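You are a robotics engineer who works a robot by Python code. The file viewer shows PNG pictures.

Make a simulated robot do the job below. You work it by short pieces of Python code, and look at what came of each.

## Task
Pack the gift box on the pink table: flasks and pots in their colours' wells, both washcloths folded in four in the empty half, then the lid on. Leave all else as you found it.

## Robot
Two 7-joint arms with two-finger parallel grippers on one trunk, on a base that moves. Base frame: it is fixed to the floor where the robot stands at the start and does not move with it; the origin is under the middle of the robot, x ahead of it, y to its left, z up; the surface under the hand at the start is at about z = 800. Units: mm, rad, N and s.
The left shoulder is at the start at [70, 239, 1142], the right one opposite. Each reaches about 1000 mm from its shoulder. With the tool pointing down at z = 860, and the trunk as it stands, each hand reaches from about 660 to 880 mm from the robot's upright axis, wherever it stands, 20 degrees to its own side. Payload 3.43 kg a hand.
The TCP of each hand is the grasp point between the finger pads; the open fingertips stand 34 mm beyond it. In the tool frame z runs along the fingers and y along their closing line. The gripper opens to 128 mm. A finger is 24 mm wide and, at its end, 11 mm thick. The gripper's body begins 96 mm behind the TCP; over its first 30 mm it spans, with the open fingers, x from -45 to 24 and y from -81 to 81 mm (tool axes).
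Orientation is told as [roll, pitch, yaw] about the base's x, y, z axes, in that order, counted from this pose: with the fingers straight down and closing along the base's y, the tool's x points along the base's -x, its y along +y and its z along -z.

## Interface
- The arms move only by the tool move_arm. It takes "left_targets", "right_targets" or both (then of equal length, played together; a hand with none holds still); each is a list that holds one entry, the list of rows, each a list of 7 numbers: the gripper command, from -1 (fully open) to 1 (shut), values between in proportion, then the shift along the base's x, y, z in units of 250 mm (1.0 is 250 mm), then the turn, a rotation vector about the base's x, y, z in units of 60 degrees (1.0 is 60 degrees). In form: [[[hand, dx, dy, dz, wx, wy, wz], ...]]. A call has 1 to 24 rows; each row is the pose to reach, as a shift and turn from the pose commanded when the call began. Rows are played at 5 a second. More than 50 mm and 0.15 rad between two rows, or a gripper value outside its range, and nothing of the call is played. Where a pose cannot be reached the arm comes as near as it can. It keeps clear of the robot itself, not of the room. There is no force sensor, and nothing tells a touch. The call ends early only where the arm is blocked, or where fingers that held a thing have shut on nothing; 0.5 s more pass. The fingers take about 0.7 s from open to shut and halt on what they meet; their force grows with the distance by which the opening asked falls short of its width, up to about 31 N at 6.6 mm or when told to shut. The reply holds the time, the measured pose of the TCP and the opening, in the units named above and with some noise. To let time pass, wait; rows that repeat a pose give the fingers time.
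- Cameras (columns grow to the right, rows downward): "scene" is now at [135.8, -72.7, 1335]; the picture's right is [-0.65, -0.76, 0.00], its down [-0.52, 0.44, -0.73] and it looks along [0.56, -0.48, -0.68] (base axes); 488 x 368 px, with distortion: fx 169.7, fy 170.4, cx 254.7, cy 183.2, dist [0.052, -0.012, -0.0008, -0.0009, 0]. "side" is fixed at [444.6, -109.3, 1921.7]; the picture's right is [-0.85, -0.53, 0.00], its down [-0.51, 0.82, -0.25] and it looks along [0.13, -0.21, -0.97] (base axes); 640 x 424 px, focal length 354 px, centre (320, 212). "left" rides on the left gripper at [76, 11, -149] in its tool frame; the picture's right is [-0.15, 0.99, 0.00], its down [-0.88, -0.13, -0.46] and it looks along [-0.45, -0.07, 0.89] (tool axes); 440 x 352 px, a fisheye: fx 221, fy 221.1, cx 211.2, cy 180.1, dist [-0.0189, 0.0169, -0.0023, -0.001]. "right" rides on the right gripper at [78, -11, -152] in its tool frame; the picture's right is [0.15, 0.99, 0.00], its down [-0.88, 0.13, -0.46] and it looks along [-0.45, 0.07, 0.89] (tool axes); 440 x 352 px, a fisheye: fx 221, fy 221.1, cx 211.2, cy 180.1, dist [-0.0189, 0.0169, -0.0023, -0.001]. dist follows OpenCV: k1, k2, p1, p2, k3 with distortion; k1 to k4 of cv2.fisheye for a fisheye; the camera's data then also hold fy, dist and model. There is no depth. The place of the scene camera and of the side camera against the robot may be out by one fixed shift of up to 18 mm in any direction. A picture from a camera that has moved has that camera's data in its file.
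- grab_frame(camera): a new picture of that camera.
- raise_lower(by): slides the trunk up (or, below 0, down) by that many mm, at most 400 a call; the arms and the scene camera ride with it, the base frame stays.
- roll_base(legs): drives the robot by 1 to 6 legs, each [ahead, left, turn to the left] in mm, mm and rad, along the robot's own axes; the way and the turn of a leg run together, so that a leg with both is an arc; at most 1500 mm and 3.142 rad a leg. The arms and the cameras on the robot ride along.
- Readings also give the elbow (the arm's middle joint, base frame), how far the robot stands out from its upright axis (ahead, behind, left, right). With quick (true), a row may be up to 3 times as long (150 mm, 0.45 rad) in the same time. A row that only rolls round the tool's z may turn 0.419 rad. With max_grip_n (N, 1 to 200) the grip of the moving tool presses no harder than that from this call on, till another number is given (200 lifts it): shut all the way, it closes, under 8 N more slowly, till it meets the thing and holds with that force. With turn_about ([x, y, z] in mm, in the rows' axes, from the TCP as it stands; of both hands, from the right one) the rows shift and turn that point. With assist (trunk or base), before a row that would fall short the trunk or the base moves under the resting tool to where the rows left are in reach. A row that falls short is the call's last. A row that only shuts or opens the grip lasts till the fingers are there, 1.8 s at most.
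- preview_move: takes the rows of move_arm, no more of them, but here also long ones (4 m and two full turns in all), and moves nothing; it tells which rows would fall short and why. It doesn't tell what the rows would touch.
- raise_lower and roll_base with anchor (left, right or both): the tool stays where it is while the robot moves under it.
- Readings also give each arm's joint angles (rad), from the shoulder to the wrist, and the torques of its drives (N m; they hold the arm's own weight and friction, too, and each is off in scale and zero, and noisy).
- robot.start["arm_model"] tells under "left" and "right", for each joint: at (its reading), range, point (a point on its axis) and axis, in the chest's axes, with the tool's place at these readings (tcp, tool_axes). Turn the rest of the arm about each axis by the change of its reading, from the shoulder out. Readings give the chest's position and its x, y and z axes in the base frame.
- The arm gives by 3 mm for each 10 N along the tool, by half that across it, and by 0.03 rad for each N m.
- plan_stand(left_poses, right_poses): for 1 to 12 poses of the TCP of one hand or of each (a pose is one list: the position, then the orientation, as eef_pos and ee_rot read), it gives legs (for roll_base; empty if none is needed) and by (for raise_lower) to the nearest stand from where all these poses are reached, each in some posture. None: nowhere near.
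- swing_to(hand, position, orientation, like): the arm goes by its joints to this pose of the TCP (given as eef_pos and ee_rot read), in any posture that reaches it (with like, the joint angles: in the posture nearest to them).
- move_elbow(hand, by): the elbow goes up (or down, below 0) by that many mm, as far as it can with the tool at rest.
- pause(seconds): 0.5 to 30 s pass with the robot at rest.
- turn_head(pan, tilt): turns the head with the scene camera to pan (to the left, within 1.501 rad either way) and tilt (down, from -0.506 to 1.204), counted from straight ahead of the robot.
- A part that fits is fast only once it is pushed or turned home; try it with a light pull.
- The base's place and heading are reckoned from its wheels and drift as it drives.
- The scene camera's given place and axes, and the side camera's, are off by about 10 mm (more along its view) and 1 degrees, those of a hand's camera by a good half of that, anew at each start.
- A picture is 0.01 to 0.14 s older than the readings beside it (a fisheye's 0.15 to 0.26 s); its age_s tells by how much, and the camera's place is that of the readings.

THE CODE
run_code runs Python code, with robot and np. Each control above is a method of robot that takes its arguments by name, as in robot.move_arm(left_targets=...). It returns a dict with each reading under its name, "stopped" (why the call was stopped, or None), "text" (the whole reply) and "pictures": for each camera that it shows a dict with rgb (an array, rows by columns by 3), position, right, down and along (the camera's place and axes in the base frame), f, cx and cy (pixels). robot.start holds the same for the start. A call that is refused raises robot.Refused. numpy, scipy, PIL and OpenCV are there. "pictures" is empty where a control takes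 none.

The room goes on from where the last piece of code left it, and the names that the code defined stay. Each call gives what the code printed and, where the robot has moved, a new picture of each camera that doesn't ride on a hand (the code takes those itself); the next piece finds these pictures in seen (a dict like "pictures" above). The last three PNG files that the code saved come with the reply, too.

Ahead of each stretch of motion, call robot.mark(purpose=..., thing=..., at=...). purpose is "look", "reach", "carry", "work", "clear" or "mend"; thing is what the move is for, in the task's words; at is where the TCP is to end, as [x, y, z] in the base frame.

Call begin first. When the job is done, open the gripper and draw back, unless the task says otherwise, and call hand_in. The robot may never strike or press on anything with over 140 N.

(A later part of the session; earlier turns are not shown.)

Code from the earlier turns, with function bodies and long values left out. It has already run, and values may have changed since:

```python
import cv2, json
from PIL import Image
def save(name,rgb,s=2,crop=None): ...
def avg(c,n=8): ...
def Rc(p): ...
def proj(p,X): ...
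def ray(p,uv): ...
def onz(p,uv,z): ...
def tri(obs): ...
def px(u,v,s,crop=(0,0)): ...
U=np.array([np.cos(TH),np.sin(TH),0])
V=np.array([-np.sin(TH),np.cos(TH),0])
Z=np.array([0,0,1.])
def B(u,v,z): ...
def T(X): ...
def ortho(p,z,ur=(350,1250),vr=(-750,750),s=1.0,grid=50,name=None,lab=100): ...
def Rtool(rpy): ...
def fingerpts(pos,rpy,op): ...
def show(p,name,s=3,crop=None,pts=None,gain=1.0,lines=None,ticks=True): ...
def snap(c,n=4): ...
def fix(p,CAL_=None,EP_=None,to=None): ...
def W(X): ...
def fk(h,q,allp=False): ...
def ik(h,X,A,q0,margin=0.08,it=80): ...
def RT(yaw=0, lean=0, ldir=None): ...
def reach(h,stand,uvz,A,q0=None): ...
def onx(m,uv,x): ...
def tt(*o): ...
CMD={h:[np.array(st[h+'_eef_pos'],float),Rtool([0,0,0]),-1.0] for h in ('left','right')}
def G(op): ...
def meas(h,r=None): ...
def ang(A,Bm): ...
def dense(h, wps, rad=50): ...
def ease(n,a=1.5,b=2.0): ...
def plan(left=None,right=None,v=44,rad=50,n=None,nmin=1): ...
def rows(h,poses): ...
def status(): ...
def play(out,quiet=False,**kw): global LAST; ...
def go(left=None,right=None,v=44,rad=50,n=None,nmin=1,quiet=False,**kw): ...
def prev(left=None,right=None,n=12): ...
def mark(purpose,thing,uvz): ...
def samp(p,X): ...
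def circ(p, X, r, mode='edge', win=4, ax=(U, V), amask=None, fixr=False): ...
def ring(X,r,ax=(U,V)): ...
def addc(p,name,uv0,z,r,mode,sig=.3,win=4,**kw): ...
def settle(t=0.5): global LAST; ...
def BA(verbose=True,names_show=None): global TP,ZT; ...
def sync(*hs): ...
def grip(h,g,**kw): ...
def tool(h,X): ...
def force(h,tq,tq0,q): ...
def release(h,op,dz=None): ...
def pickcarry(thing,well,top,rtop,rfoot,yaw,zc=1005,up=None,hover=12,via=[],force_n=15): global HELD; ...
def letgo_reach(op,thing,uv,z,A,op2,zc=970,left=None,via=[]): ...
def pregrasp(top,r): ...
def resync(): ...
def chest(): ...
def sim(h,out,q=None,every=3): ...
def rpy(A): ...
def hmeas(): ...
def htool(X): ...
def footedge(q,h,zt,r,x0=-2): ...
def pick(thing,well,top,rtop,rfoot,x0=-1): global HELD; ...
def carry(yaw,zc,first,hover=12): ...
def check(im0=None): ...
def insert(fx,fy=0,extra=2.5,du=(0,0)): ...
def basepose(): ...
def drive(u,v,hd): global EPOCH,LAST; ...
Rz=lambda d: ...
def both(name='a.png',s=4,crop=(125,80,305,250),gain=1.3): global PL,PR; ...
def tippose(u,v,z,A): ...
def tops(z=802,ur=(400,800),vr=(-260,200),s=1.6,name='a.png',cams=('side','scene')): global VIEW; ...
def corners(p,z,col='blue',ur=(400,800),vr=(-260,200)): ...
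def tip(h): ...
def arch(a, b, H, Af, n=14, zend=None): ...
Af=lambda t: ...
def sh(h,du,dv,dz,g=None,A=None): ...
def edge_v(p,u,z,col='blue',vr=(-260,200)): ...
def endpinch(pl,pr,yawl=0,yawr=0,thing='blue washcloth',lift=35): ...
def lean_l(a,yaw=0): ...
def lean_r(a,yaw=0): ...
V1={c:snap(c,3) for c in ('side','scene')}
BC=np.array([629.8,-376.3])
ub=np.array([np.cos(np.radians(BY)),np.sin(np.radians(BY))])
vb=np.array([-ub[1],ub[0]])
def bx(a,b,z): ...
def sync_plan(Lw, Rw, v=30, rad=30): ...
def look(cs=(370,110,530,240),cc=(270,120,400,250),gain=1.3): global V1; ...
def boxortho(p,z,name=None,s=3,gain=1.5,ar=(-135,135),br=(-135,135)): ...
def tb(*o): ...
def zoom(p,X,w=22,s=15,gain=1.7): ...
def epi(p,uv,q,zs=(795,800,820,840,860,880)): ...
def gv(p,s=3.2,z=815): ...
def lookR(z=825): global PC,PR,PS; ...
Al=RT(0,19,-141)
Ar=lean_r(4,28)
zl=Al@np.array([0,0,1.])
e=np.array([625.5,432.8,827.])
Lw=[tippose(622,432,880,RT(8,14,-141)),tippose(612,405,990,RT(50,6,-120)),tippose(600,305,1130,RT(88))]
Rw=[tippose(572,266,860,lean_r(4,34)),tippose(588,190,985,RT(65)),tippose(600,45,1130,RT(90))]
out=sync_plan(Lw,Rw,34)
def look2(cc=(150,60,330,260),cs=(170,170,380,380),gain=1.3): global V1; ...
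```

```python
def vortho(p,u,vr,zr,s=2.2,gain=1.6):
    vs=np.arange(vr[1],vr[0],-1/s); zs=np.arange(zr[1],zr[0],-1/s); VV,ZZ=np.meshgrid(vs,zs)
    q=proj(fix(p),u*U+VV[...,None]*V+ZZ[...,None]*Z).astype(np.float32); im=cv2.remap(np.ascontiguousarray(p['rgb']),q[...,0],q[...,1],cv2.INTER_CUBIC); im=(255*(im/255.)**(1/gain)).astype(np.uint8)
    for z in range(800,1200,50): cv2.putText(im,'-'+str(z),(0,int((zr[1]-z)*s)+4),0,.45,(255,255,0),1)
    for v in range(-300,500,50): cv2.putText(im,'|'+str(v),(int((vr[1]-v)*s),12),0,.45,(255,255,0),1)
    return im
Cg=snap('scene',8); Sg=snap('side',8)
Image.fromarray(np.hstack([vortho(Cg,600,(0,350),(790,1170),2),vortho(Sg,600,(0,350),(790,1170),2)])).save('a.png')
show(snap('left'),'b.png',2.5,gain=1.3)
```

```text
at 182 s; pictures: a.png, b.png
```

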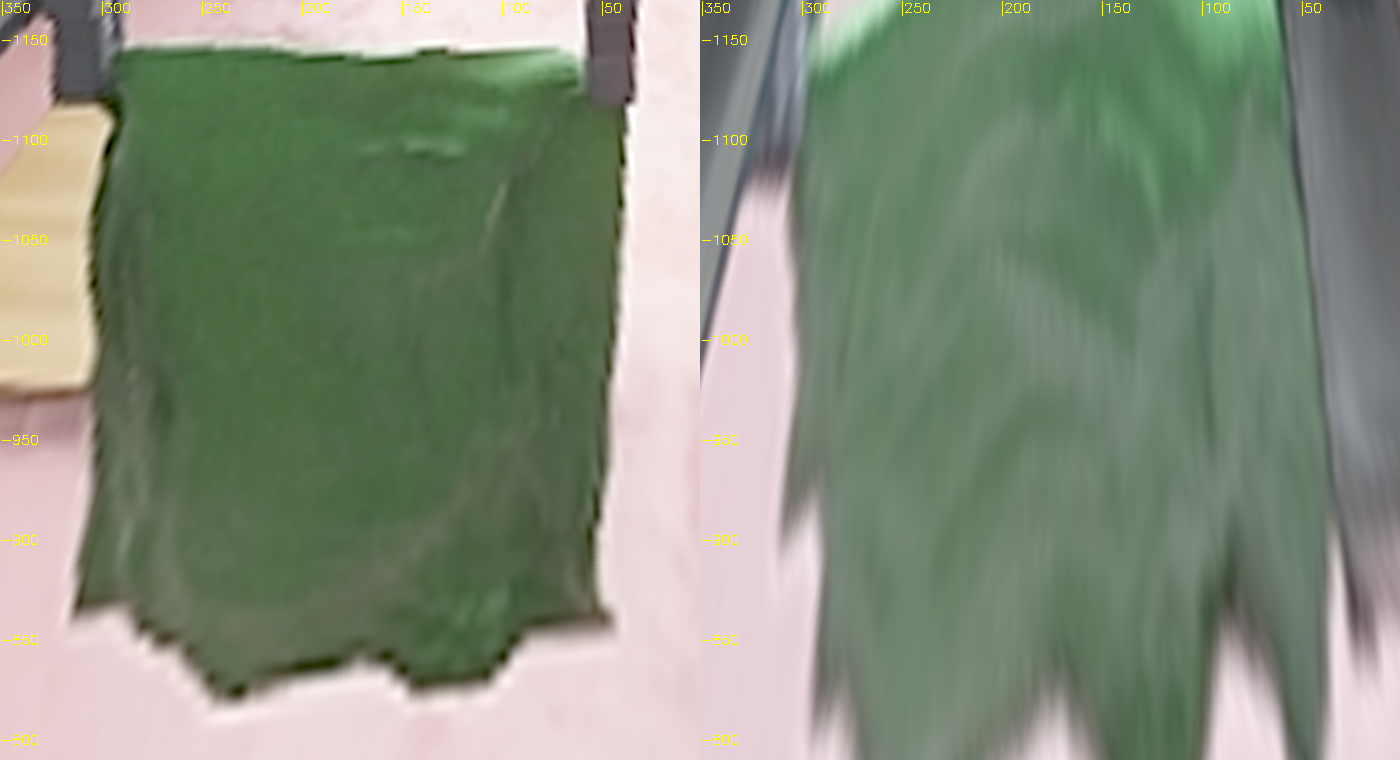

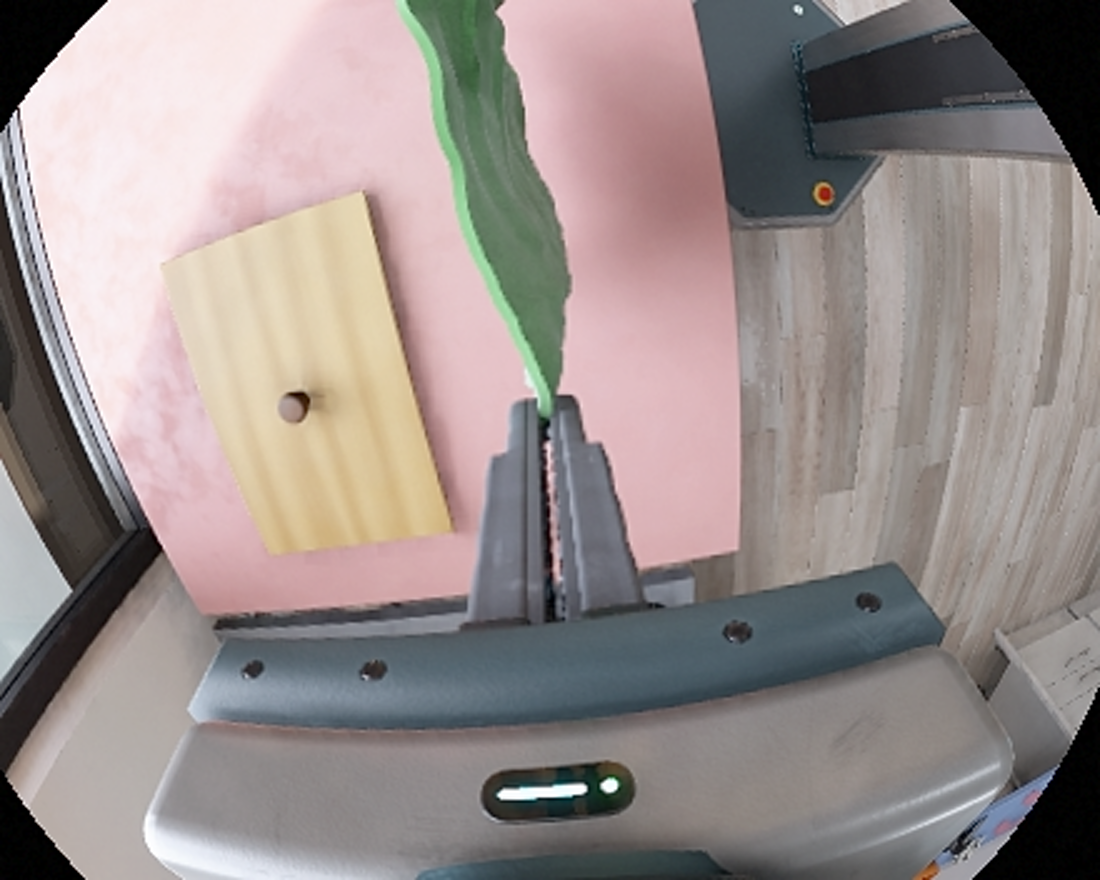

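```python
mark('carry','green washcloth',(500,-160,925))
u0,v0,h0=basepose(); drive(u0+3,v0-170,h0)
vl,vr_=112,-162
Lw=[tippose(790,vl,1128,RT(90,0,0)),tippose(775,vl,1090,RT(90,4,0)),tippose(620,vl,975,RT(90,6,0)),tippose(500,vl,895,RT(90,6,0))]
Rw=[tippose(790,vr_,1128,RT(90,0,0)),tippose(775,vr_,1090,RT(90,4,0)),tippose(620,vr_,975,RT(90,6,0)),tippose(500,vr_,895,RT(90,6,0))]
out=sync_plan(Lw,Rw,30); sim('left',out,every=8); sim('right',out,every=8); play(out)
both('a.png',2.2,(20,20,340,300)); tops(803,name='b.png')
```

```text
leg [   5.7 -169.9] 0.0
base [  63.3 -101.2   -0.7]
left uvz [ 603.1  136.2 1164. ] err [0. 0. 0.] rot err 0.000 open 2.3 q [1.782, 0.845, -1.511, 2.004, -1.351, 1.705, -0.412] tq [23.32, -4.57, 11.57, -1.88, 0.2, -0.25, -0.38]
right uvz [ 603.1 -123.9 1164.2] err [0. 0. 0.] rot err 0.000 open 3.5 q [1.721, 0.33, -1.436, 1.82, 1.752, -1.709, -0.072] tq [24.44, -0.61, 10.48, 0.16, 0.0, -0.31, -0.12]
clock 184.8 chest [8.3, -120.4, 1283.0] stopped None
0 [ 612.7  135.  1163.9] [1.78, 0.82, -1.52, 1.96, -1.36, 1.71, -0.43] 0.2 0.0 elbow [ 454.9  429.9 1347. ]
8 [ 761.6  112.  1116.2] [1.69, 0.61, -1.57, 1.5, -1.54, 1.6, -0.67] 0.0 0.0 elbow [ 512.3  356.2 1323.9]
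16 [570.2 112.  978. ] [1.49, 0.84, -1.69, 2.21, -1.82, 1.45, -0.16] 0.0 0.0 elbow [ 455.1  435.4 1252.7]
20 [496.4 112.  928.8] [1.38, 0.87, -1.76, 2.39, -2.01, 1.44, 0.01] 0.1 0.0 elbow [ 440.9  444.5 1217.7]
0 [ 612.7 -125.9 1164.1] [1.71, 0.33, -1.44, 1.78, 1.74, -1.71, -0.11] 0.0 0.0 elbow [ 542.1 -452.3 1347.6]
8 [ 761.6 -162.  1116.2] [1.65, 0.3, -1.51, 1.36, 1.56, -1.63, -0.52] 0.0 0.0 elbow [ 549.8 -436.4 1317.9]
16 [ 570.2 -162.   978. ] [1.45, 0.45, -1.64, 2.07, 1.32, -1.52, 0.05] 0.0 0.0 elbow [ 527.9 -499.  1235.6]
20 [ 496.4 -162.   928.8] [1.36, 0.44, -1.72, 2.25, 1.17, -1.53, 0.25] 0.1 0.0 elbow [ 522.2 -495.  1194.3]
left uvz [496.5 110.8 929.1] err [ 0.1 -1.2  0.3] rot err 0.003 open 2.3 q [1.374, 0.874, -1.752, 2.396, -2.012, 1.447, 0.014] tq [20.73, 0.59, 8.65, 2.74, 0.03, 0.0, -0.28]
right uvz [ 496.3 -163.1  929.3] err [-0.1 -1.1  0.5] rot err 0.005 open 3.5 q [1.354, 0.435, -1.709, 2.251, 1.169, -1.543, 0.253] tq [20.46, 0.54, 9.04, 3.65, -0.09, -0.49, -0.06]
clock 190.2 chest [7.2, -120.8, 1283.6] stopped None
at 190 s; pictures: scene, side, a.png, b.png
```

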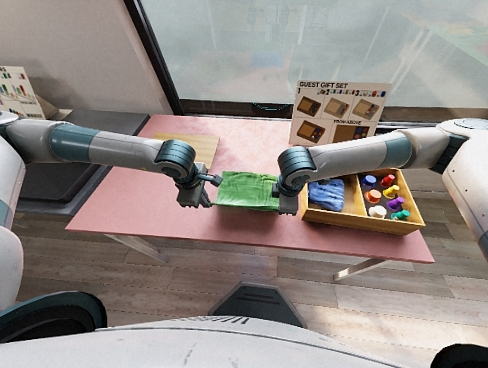

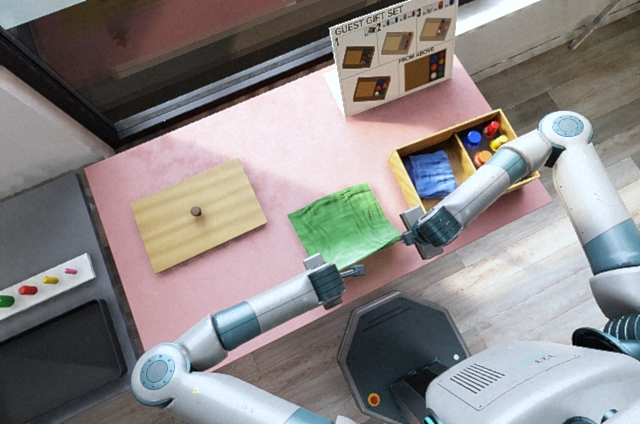

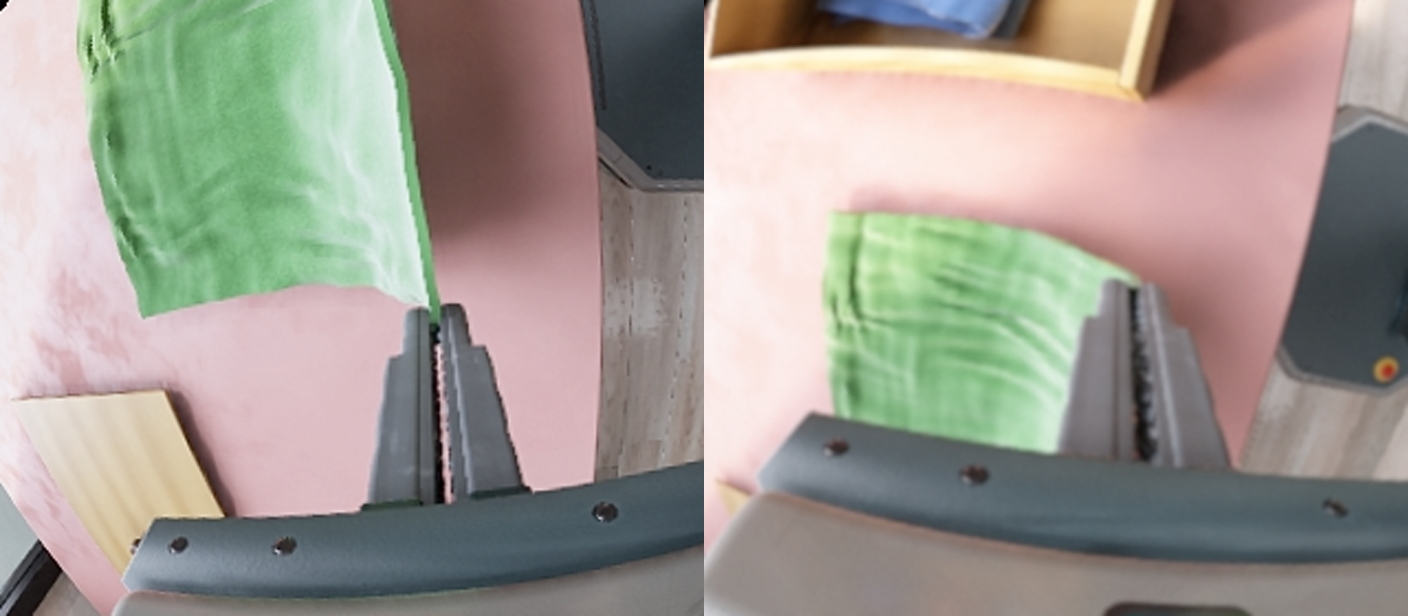

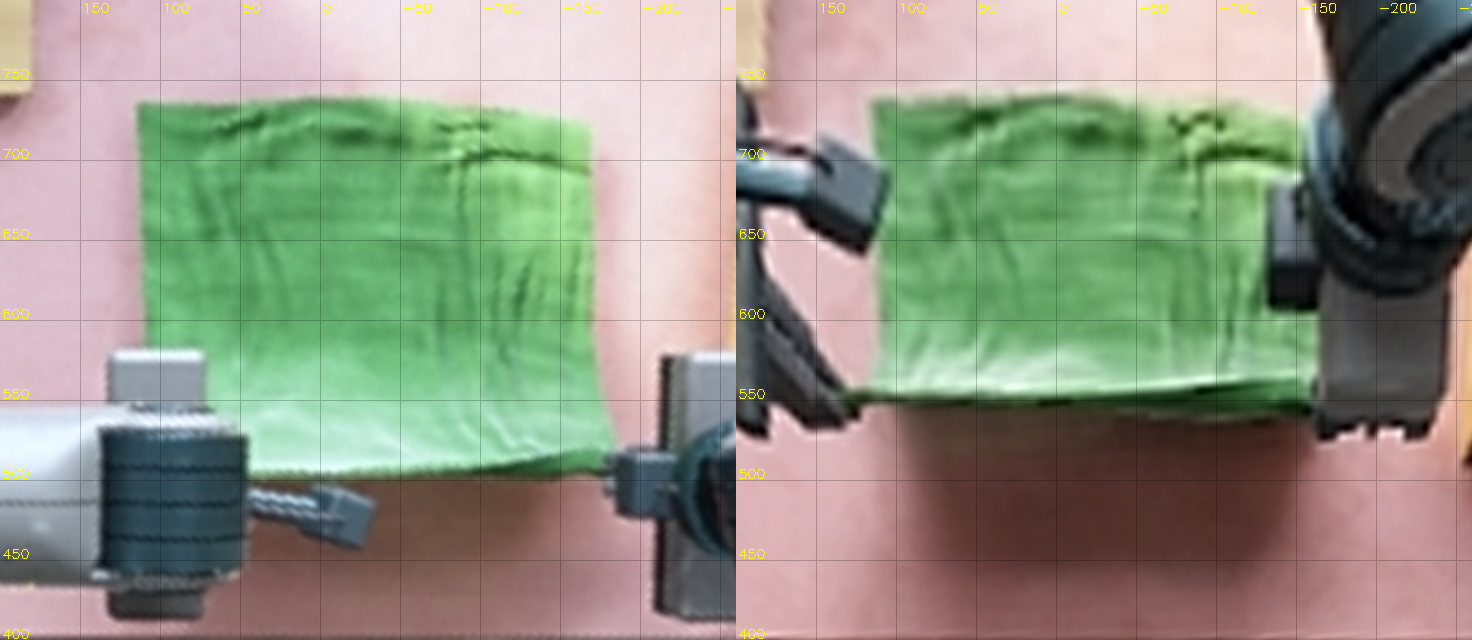

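```python
mark('work','green washcloth',(703,-162,846)); sync()
def fw(v0,v1,ue):
    f=lambda t:500+(ue-500)*t
    return [tippose(f(.2),v0+(v1-v0)*.2,912,RT(90,3,0)),tippose(f(.42),v0+(v1-v0)*.4,916,RT(90,-1,0)),tippose(f(.7),v0+(v1-v0)*.7,874,RT(90,-6,0)),tippose(f(.9),v1,834,RT(90,-9,0)),tippose(ue,v1,812,RT(90,-10,0))]
play(sync_plan(fw(111,109,723),fw(-163,-162,699),22))
both('a.png',3,(100,40,340,270)); tops(805,name='b.png')
```

```text
left uvz [729.  109.8 844.9] err [ 0.1  0.8 -0.6] rot err 0.003 open 2.3 q [1.323, 0.517, -1.695, 1.267, -1.588, 1.395, -0.799] tq [29.78, -0.93, 9.66, 0.33, 0.15, 0.1, -0.29]
right uvz [ 705.  -161.9  845.5] err [0.1 0.1 0. ] rot err 0.007 open 3.5 q [1.29, 0.25, -1.648, 1.232, 1.496, -1.435, -0.597] tq [25.92, -1.06, 9.14, 2.39, -0.03, -0.42, -0.02]
clock 193.8 chest [8.2, -121.7, 1282.8] stopped None
at 194 s; pictures: scene, side, a.png, b.png
```

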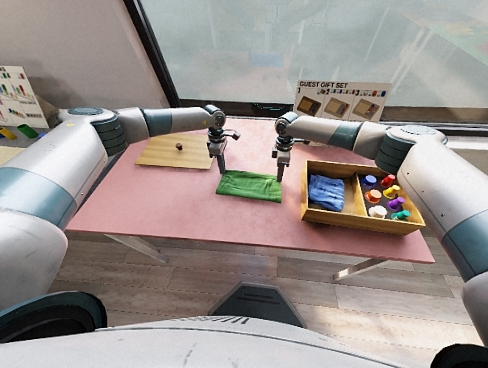

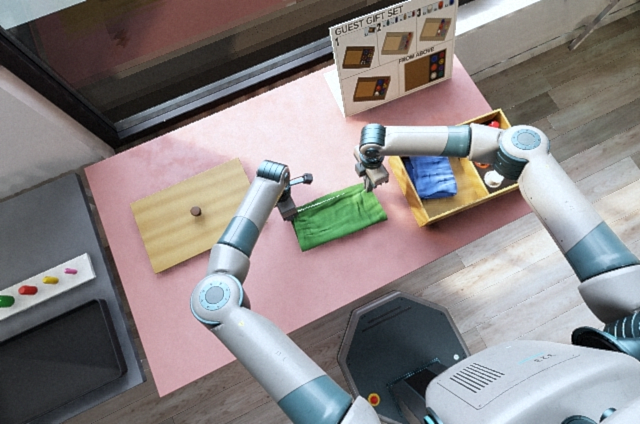

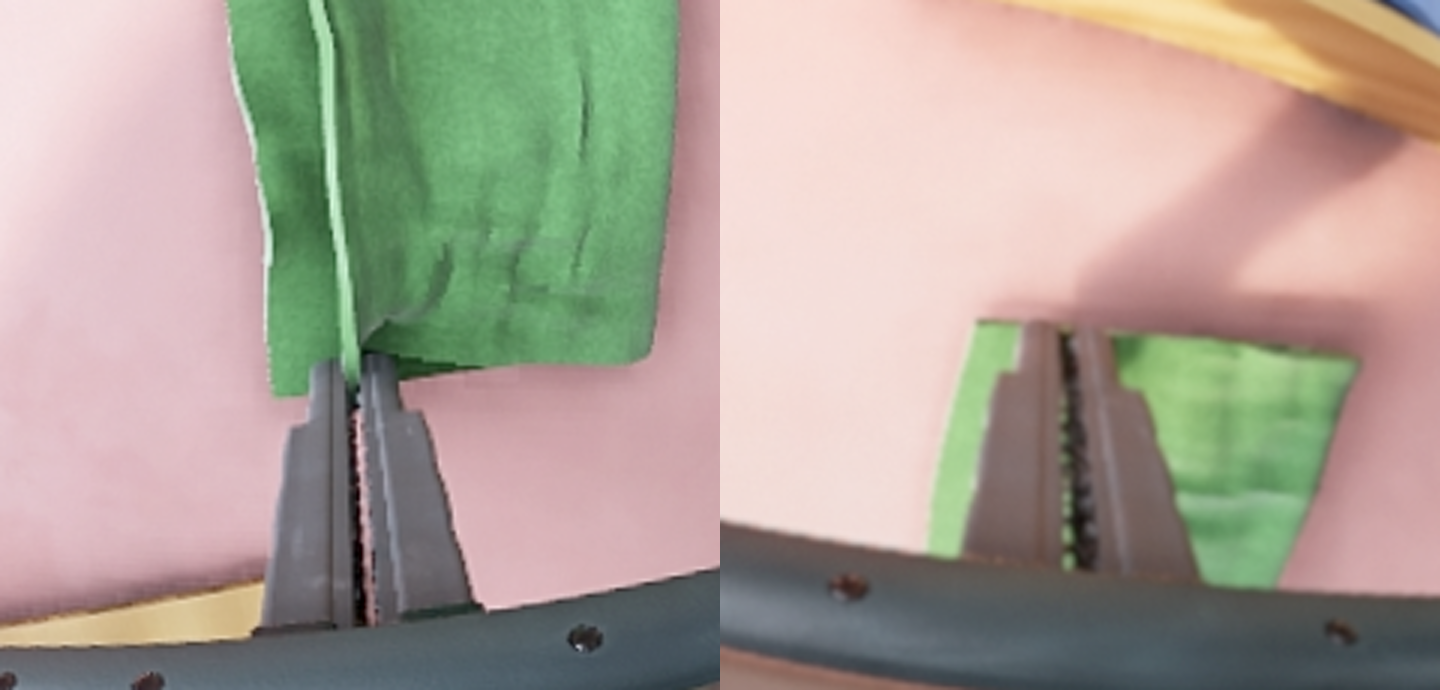

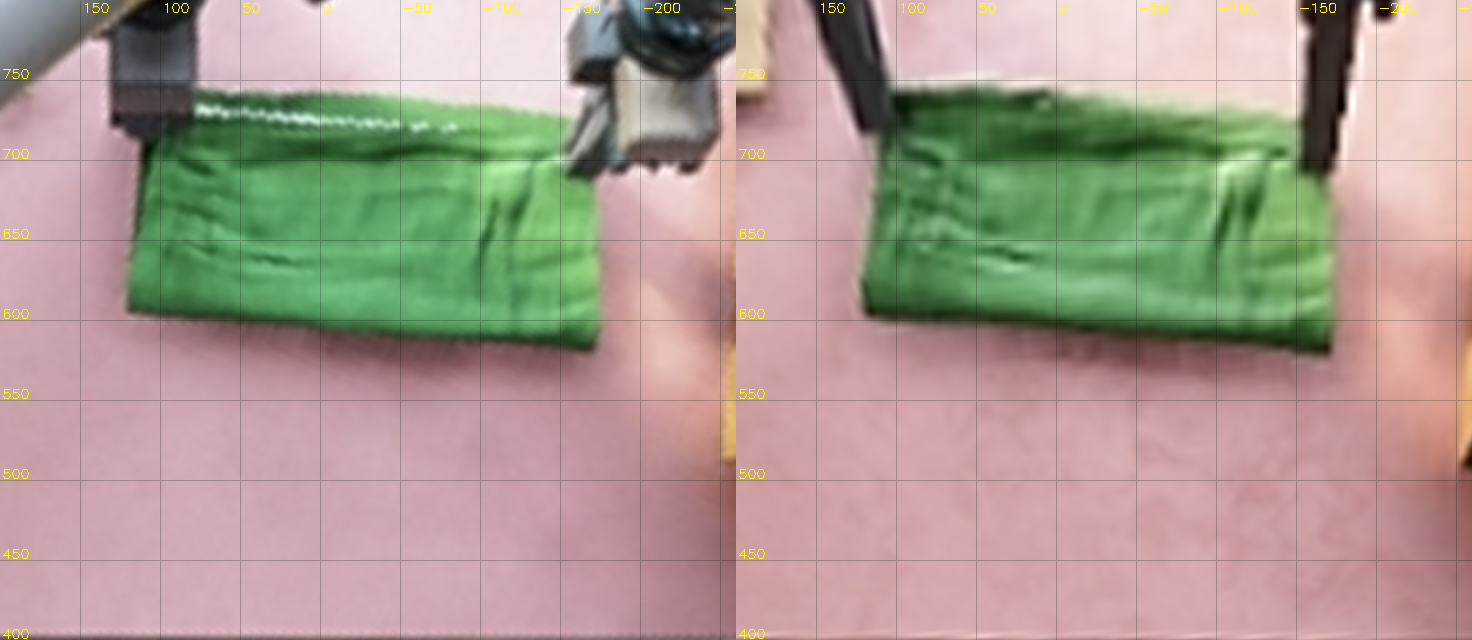

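```python
status()
print(tip('left'), tip('right'))
```

```text
left uvz [729.  109.8 844.9] err [ 0.1  0.8 -0.6] rot err 0.003 open 2.3 q [1.323, 0.517, -1.695, 1.267, -1.588, 1.395, -0.799] tq [29.78, -0.93, 9.66, 0.33, 0.15, 0.1, -0.29]
right uvz [ 705.  -161.9  845.5] err [0.1 0.1 0. ] rot err 0.007 open 3.5 q [1.29, 0.25, -1.648, 1.232, 1.496, -1.435, -0.597] tq [25.92, -1.06, 9.14, 2.39, -0.03, -0.42, -0.02]
clock 193.8 chest [8.2, -121.7, 1282.8] stopped None
[723.2 109.8 811.4] [ 699.3 -161.9  812. ]
at 194 s; pictures: none, as the robot has not moved
```

```python
t=tip('right'); mark('clear','green washcloth',(720,-162,850))
go(left=[sh('left',16,-1,5,G(60))],right=[sh('right',18,-1,5,G(60))],nmin=3)
print(tip('left'),tip('right'))
tops(805); both('b.png')
```

```text
left uvz [744.7 108.7 849.9] err [-0.2  0.7 -0.6] rot err 0.002 open 59.7 q [1.33, 0.487, -1.686, 1.196, -1.574, 1.41, -0.841] tq [30.58, 0.12, 10.25, 0.69, 0.32, 0.04, -0.21]
right uvz [ 723.  -163.4  849.8] err [ 0.1 -0.4 -0.7] rot err 0.004 open 59.7 q [1.297, 0.22, -1.634, 1.141, 1.513, -1.454, -0.661] tq [27.36, -0.44, 9.23, 3.13, 0.05, -0.32, 0.03]
clock 195.0 chest [8.6, -121.8, 1282.8] stopped None
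[738.8 108.7 816.4] [ 716.9 -163.4  816.3]
at 195 s; pictures: scene, side, a.png, b.png
```

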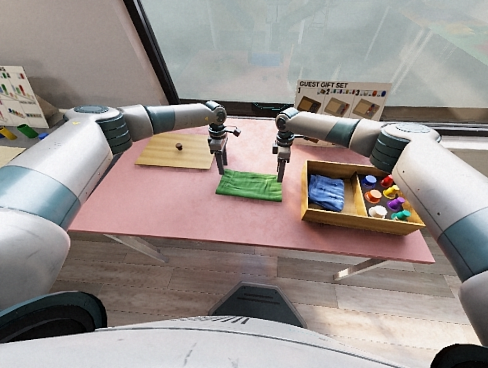

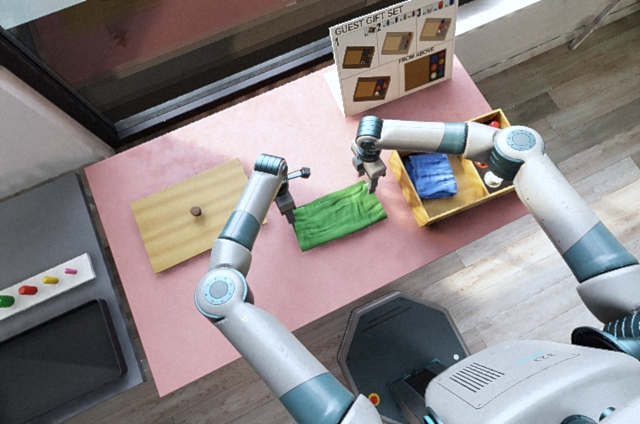

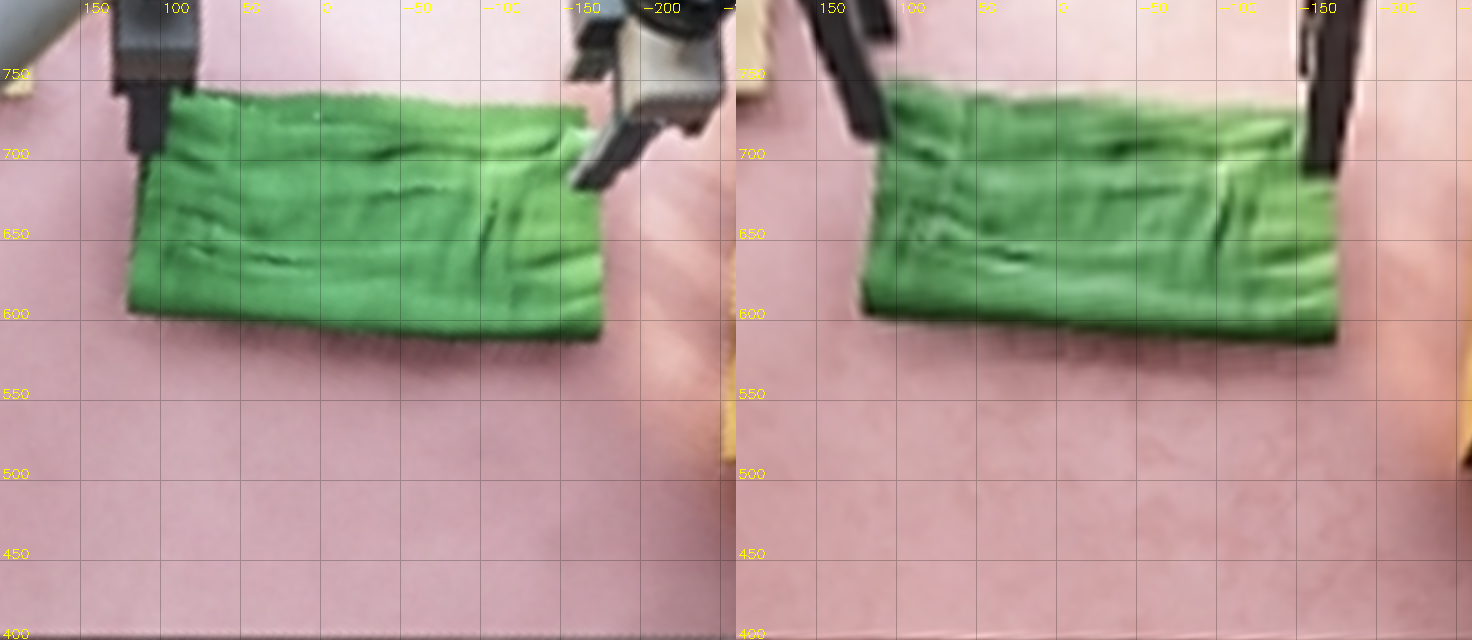

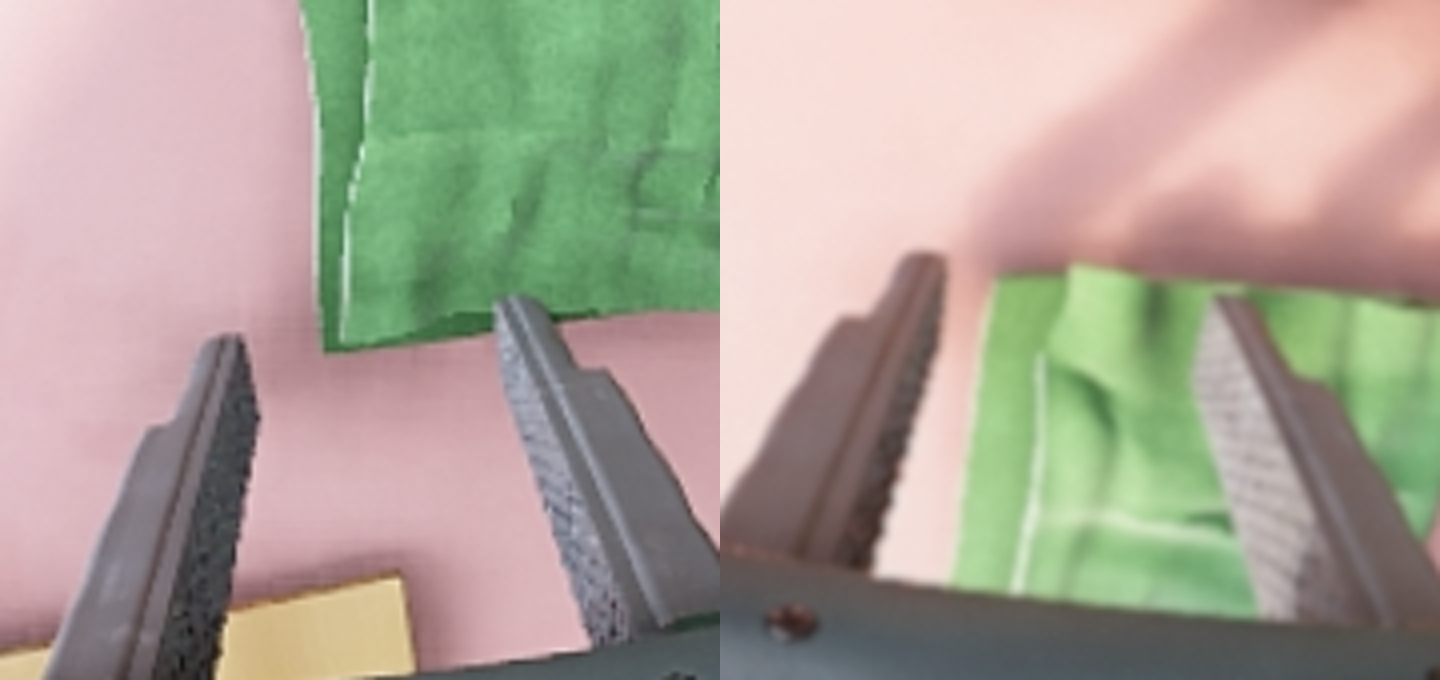

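```python
for u in (640,660,678):
    print(u,[edge_v(VIEW[c],u,805,'green') for c in VIEW])
Image.fromarray(np.hstack([np.array(boxortho(VIEW[c],825,s=2.5)) for c in VIEW])).save('a.png')
```

```text
640 [(np.float64(118.5), np.float64(-176.0)), (np.float64(119.5), np.float64(-173.0))]
660 [(np.float64(115.5), np.float64(-175.0)), (np.float64(115.0), np.float64(-173.0))]
678 [(np.float64(114.0), np.float64(-174.0)), (np.float64(113.5), np.float64(-172.0))]
at 195 s; pictures: a.png
```

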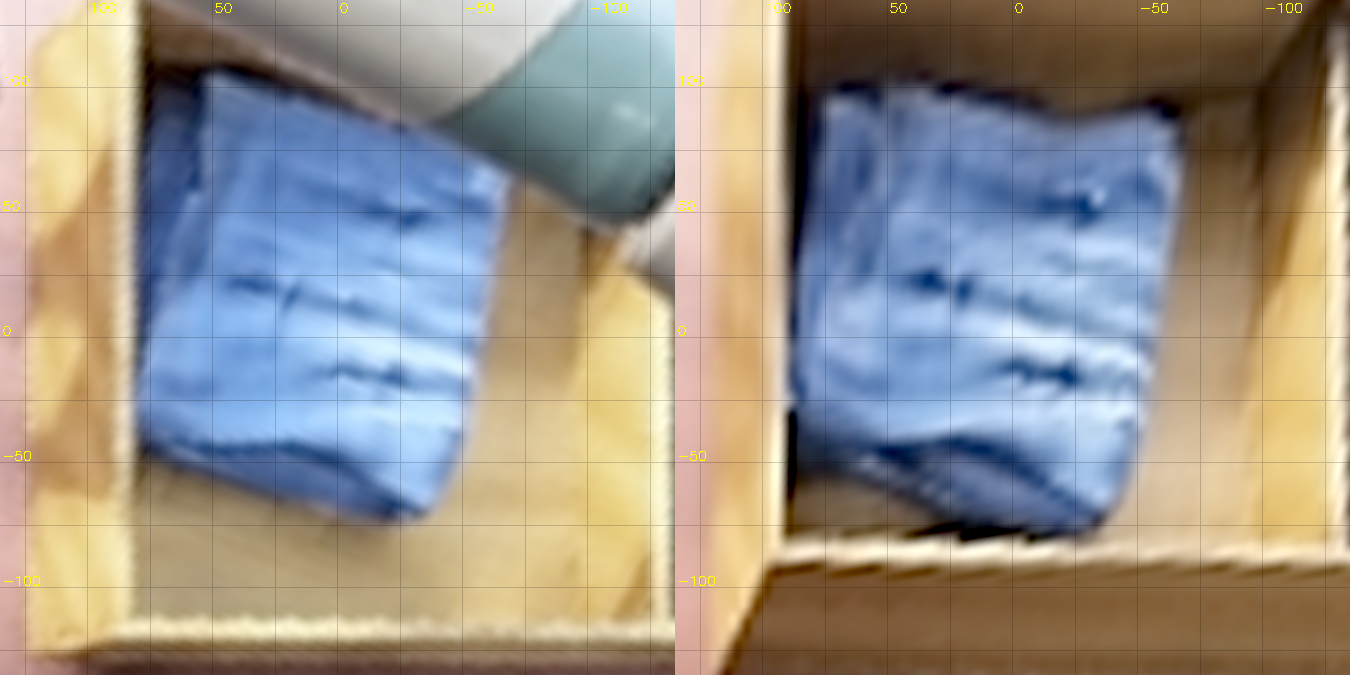

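```python
endpinch((676,96),(658,-156),-5,-1,thing='green washcloth')
both('b.png')
```

```text
left uvz [676.4  99.4 837.2] err [0.1 0.2 4.4] rot err 0.006 open 48.0 q [1.299, 0.682, -1.728, 1.637, -1.756, 1.178, -2.224] tq [22.24, -1.08, 7.86, 1.38, 0.29, -0.27, -0.23]
right uvz [ 657.7 -158.9  837.1] err [-0.2  0.4  4.3] rot err 0.007 open 47.6 q [1.211, 0.398, -1.609, 1.602, 1.253, -1.312, 1.234] tq [20.04, -0.28, 8.0, 3.42, 0.11, -0.04, -0.06]
clock 198.8 chest [6.6, -121.0, 1283.8] stopped None
[676.2  96.  803.4] [ 658.  -155.5  803.3]
at 199 s; pictures: scene, side, b.png
```

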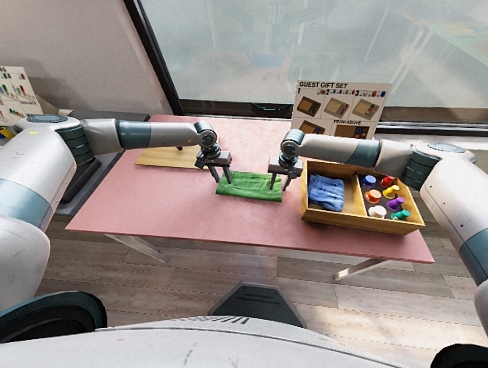

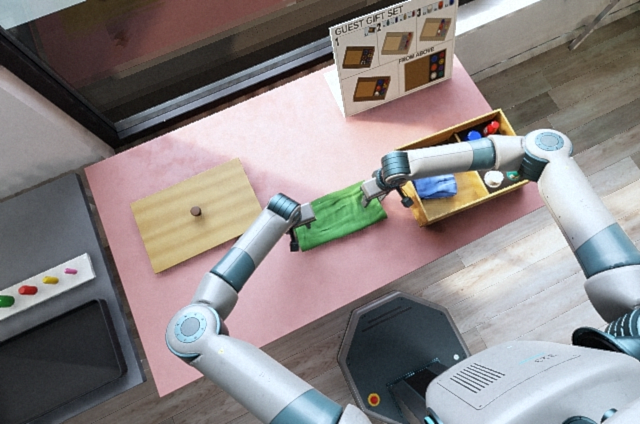

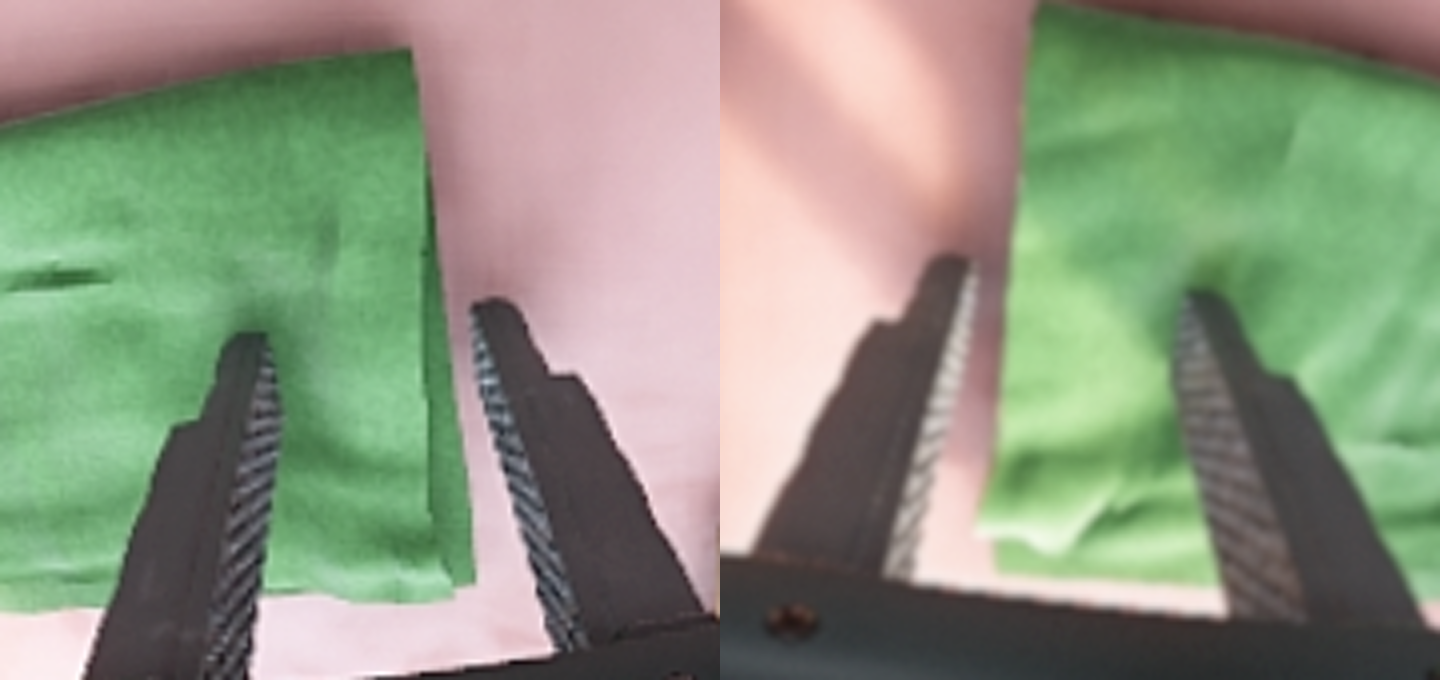

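```python
out={}
for h,s in (('left',-1),('right',1)):
    p,A,g=CMD[h]; d=B(0,s,0)-B(0,0,0)
    out[h]=[(p+d*k,A,gg) for k,gg in ((6,G(46)),(12,G(34)),(16,G(22)),(17,1.0),(17,1.0))]
mark('reach','green washcloth',T(out['right'][-1][0]))
play(out); print(tip('left'),tip('right')); both('b.png')
```

```text
left uvz [676.9  82.2 838.9] err [ 0.7 -0.1  6.1] rot err 0.010 open 9.0 q [1.299, 0.653, -1.724, 1.634, -1.763, 1.182, -2.194] tq [19.29, -0.57, 6.19, 1.04, 0.38, -0.32, -0.28]
right uvz [ 658.5 -142.1  838.7] err [0.6 0.1 5.9] rot err 0.007 open 10.9 q [1.211, 0.36, -1.604, 1.578, 1.251, -1.325, 1.246] tq [17.79, -1.95, 5.58, 3.24, 0.34, 0.0, -0.01]
clock 200.5 chest [5.5, -120.3, 1283.6] stopped None
[676.9  78.7 805.1] [ 658.8 -139.   804.9]
at 201 s; pictures: scene, side, b.png
```

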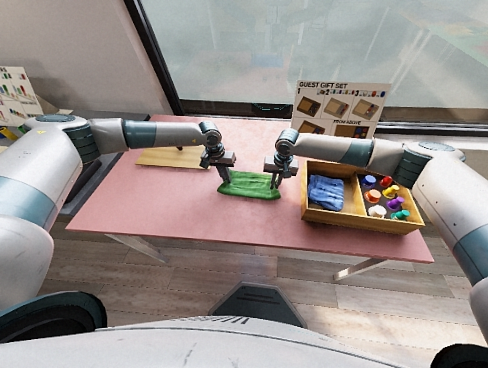

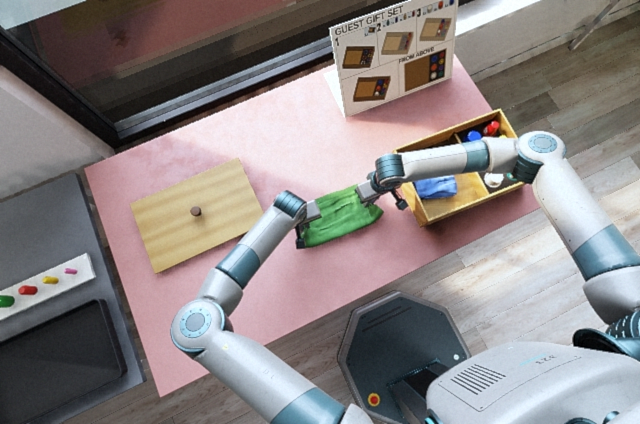

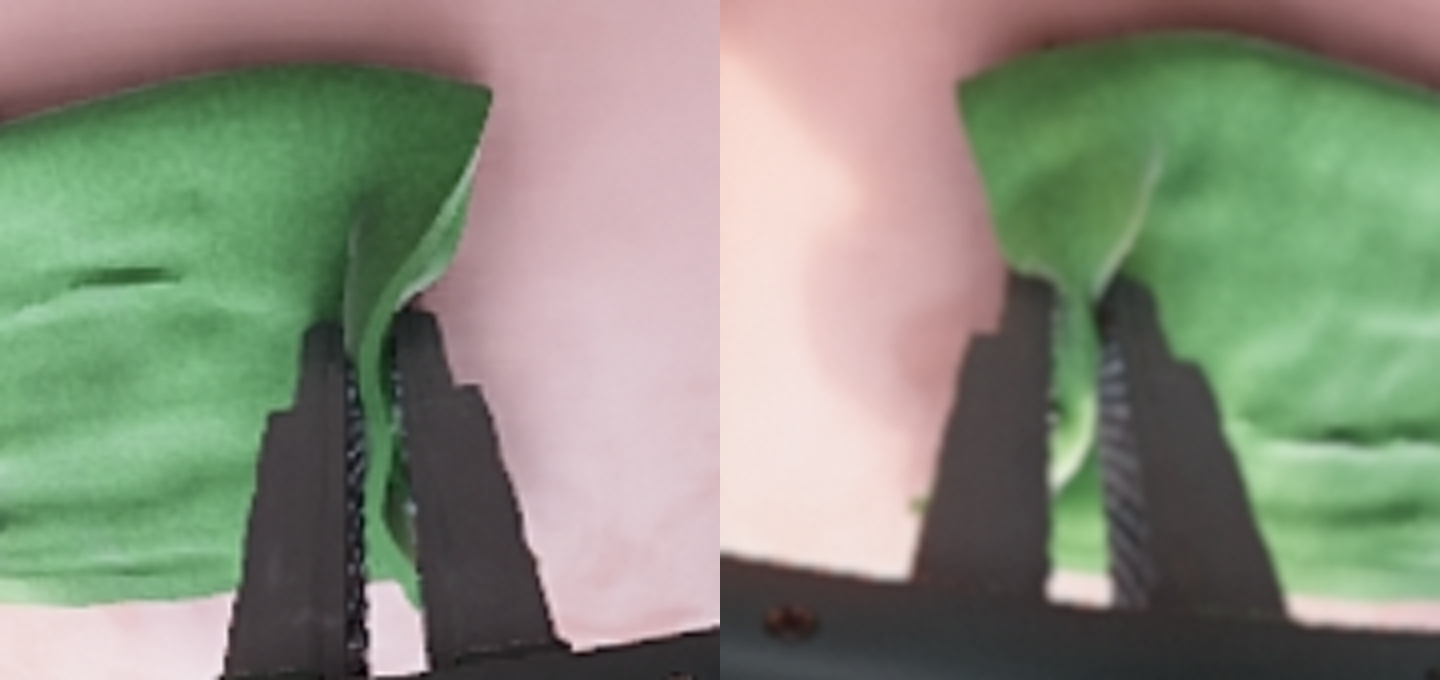

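```python
for k,v in list(globals().items()):
    if isinstance(v,list) and v and isinstance(v[0],tuple) and len(v[0]) in (2,3) and isinstance(v[0][0],(np.ndarray,tuple)) and len(v[0][0])==3 and len(v)<20:
        try:
            s=[]
            for w in v:
                A=w[1]; t=T(B(*w[0])+A@np.array([0,0,34.])); d=t[:2]-BC
                z=A[:,2]; s.append((round(d@ub),round(d@vb),round(t[2]),round(np.degrees(np.arcsin(z@V))),None if len(w)<3 or w[2] is None else round(w[2],2)))
            print(k,s)
        except Exception as e: pass
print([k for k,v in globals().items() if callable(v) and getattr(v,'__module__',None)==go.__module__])
```

```text
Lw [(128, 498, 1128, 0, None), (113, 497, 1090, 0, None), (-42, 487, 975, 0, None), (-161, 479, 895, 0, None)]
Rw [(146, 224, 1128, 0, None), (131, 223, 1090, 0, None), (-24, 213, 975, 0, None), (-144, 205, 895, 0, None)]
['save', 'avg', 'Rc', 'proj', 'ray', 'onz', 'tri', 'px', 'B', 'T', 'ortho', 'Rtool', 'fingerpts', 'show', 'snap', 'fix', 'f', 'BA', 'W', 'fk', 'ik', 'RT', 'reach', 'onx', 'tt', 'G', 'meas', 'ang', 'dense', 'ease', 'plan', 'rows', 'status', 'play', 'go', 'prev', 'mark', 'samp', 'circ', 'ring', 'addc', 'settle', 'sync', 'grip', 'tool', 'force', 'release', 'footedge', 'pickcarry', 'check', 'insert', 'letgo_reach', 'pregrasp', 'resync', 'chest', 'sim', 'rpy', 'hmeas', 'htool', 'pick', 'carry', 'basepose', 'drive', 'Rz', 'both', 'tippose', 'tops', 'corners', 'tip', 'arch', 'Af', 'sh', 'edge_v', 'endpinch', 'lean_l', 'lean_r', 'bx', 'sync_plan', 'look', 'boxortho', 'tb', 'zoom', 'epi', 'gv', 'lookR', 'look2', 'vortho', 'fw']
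at 201 s; pictures: none, as the robot has not moved
```

```python
sync()
Al=lean_l(19,-4); Ar=lean_r(19,-4)
Lw=[tippose(676,68,850,lean_l(9,-5)),tippose(672,30,985,Al),tippose(668,-60,1035,Al),tippose(*bx(15,110,1035),Al),tippose(*bx(15,42,1005),Al)]
Rw=[tippose(659,-130,850,lean_r(9,-2)),tippose(660,-122,985,Ar),tippose(657,-210,1035,Ar),tippose(*bx(11,-40,1035),Ar),tippose(*bx(10,-100,1010),Ar)]
out=sync_plan(Lw,Rw,v=40,rad=45); print(len(out['left']))
sim('left',out,every=5); sim('right',out,every=5)
```

```text
16
0 [676.8  79.6 851.9] [1.31, 0.65, -1.71, 1.63, -1.73, 1.2, -2.2] 0.2 0.0 elbow [ 490.7  368.8 1186.5]
5 [ 671.6   15.2 1030.3] [1.49, 0.68, -1.54, 1.77, -1.46, 1.28, -2.13] 0.0 0.0 elbow [ 496.9  378.1 1256.5]
10 [ 659.2 -172.4 1067.1] [1.56, 0.29, -1.54, 1.63, -1.48, 1.29, -1.87] 0.0 0.0 elbow [ 560.4  225.8 1279.7]
15 [ 648.3 -324.3 1037.1] [1.52, -0.06, -1.57, 1.33, -1.53, 1.24, -1.83] 0.1 0.0 elbow [ 563.6   78.4 1264.2]
0 [ 658.6 -140.2  851.7] [1.22, 0.37, -1.59, 1.58, 1.28, -1.33, 1.24] 0.1 0.0 elbow [ 514.9 -468.1 1143.1]
5 [ 658.3 -158.7 1030.3] [1.37, 0.54, -1.38, 1.8, 1.52, -1.38, 1.28] 0.0 0.0 elbow [ 505.  -537.2 1216.6]
10 [ 645.  -344.1 1067.1] [1.39, 0.92, -1.3, 1.86, 1.69, -1.45, 0.98] 0.0 0.0 elbow [ 408.2 -662.5 1241.9]
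15 [ 632.5 -487.8 1042.1] [1.32, 1.14, -1.28, 1.75, 1.75, -1.45, 0.63] 0.1 0.0 elbow [ 326.3 -717.4 1243.2]
at 201 s; pictures: none, as the robot has not moved
```

```python
status(); print(tip('left'),tip('right'),len(out['left']),T(out['left'][-1][0]),T(out['right'][-1][0]))
```

```text
left uvz [676.9  82.2 838.9] err [0. 0. 0.] rot err 0.010 open 9.0 q [1.299, 0.653, -1.724, 1.634, -1.763, 1.182, -2.194] tq [19.29, -0.57, 6.19, 1.04, 0.38, -0.32, -0.28]
right uvz [ 658.5 -142.1  838.7] err [0. 0. 0.] rot err 0.007 open 10.9 q [1.211, 0.36, -1.604, 1.578, 1.251, -1.325, 1.246] tq [17.79, -1.95, 5.58, 3.24, 0.34, 0.0, -0.01]
clock 200.5 chest [5.5, -120.3, 1283.6] stopped None
[676.9  78.7 805.1] [ 658.8 -139.   804.9] 16 [ 648.3 -324.3 1037.1] [ 632.5 -487.8 1042.1]
at 201 s; pictures: none, as the robot has not moved
```

```python
mark('carry','green washcloth',T(out['right'][-1][0]))
play(out); print(tip('left'),tip('right'))
VIEW={c:snap(c,3) for c in ('side','scene')}
both('b.png')
def crop2(name='a.png'):
    ims=[]
    for c,box in (('side',(370,90,530,250)),('scene',(280,110,400,230))):
        im=Image.fromarray(VIEW[c]['rgb']).crop(box).resize((720,720),Image.BICUBIC); ims.append(np.array(im))
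    Image.fromarray(np.hstack(ims)).save(name)
crop2()
```

```text
left uvz [ 647.3 -324.8 1031.4] err [-0.9 -0.5 -5.7] rot err 0.004 open 6.6 q [1.531, -0.038, -1.587, 1.363, -1.531, 1.223, -1.808] tq [29.53, -2.19, 11.44, 0.47, 0.46, -0.54, -0.16]
right uvz [ 631.9 -487.4 1036.5] err [-0.5  0.4 -5.6] rot err 0.006 open 7.4 q [1.33, 1.152, -1.3, 1.778, 1.738, -1.435, 0.654] tq [17.95, 3.69, 11.16, 2.51, 0.3, 0.08, 0.03]
clock 205.0 chest [5.7, -124.3, 1283.5] stopped None
[ 646.5 -335.8  999.3] [ 632.7 -476.6 1004.3]
at 205 s; pictures: scene, side, b.png, a.png
```

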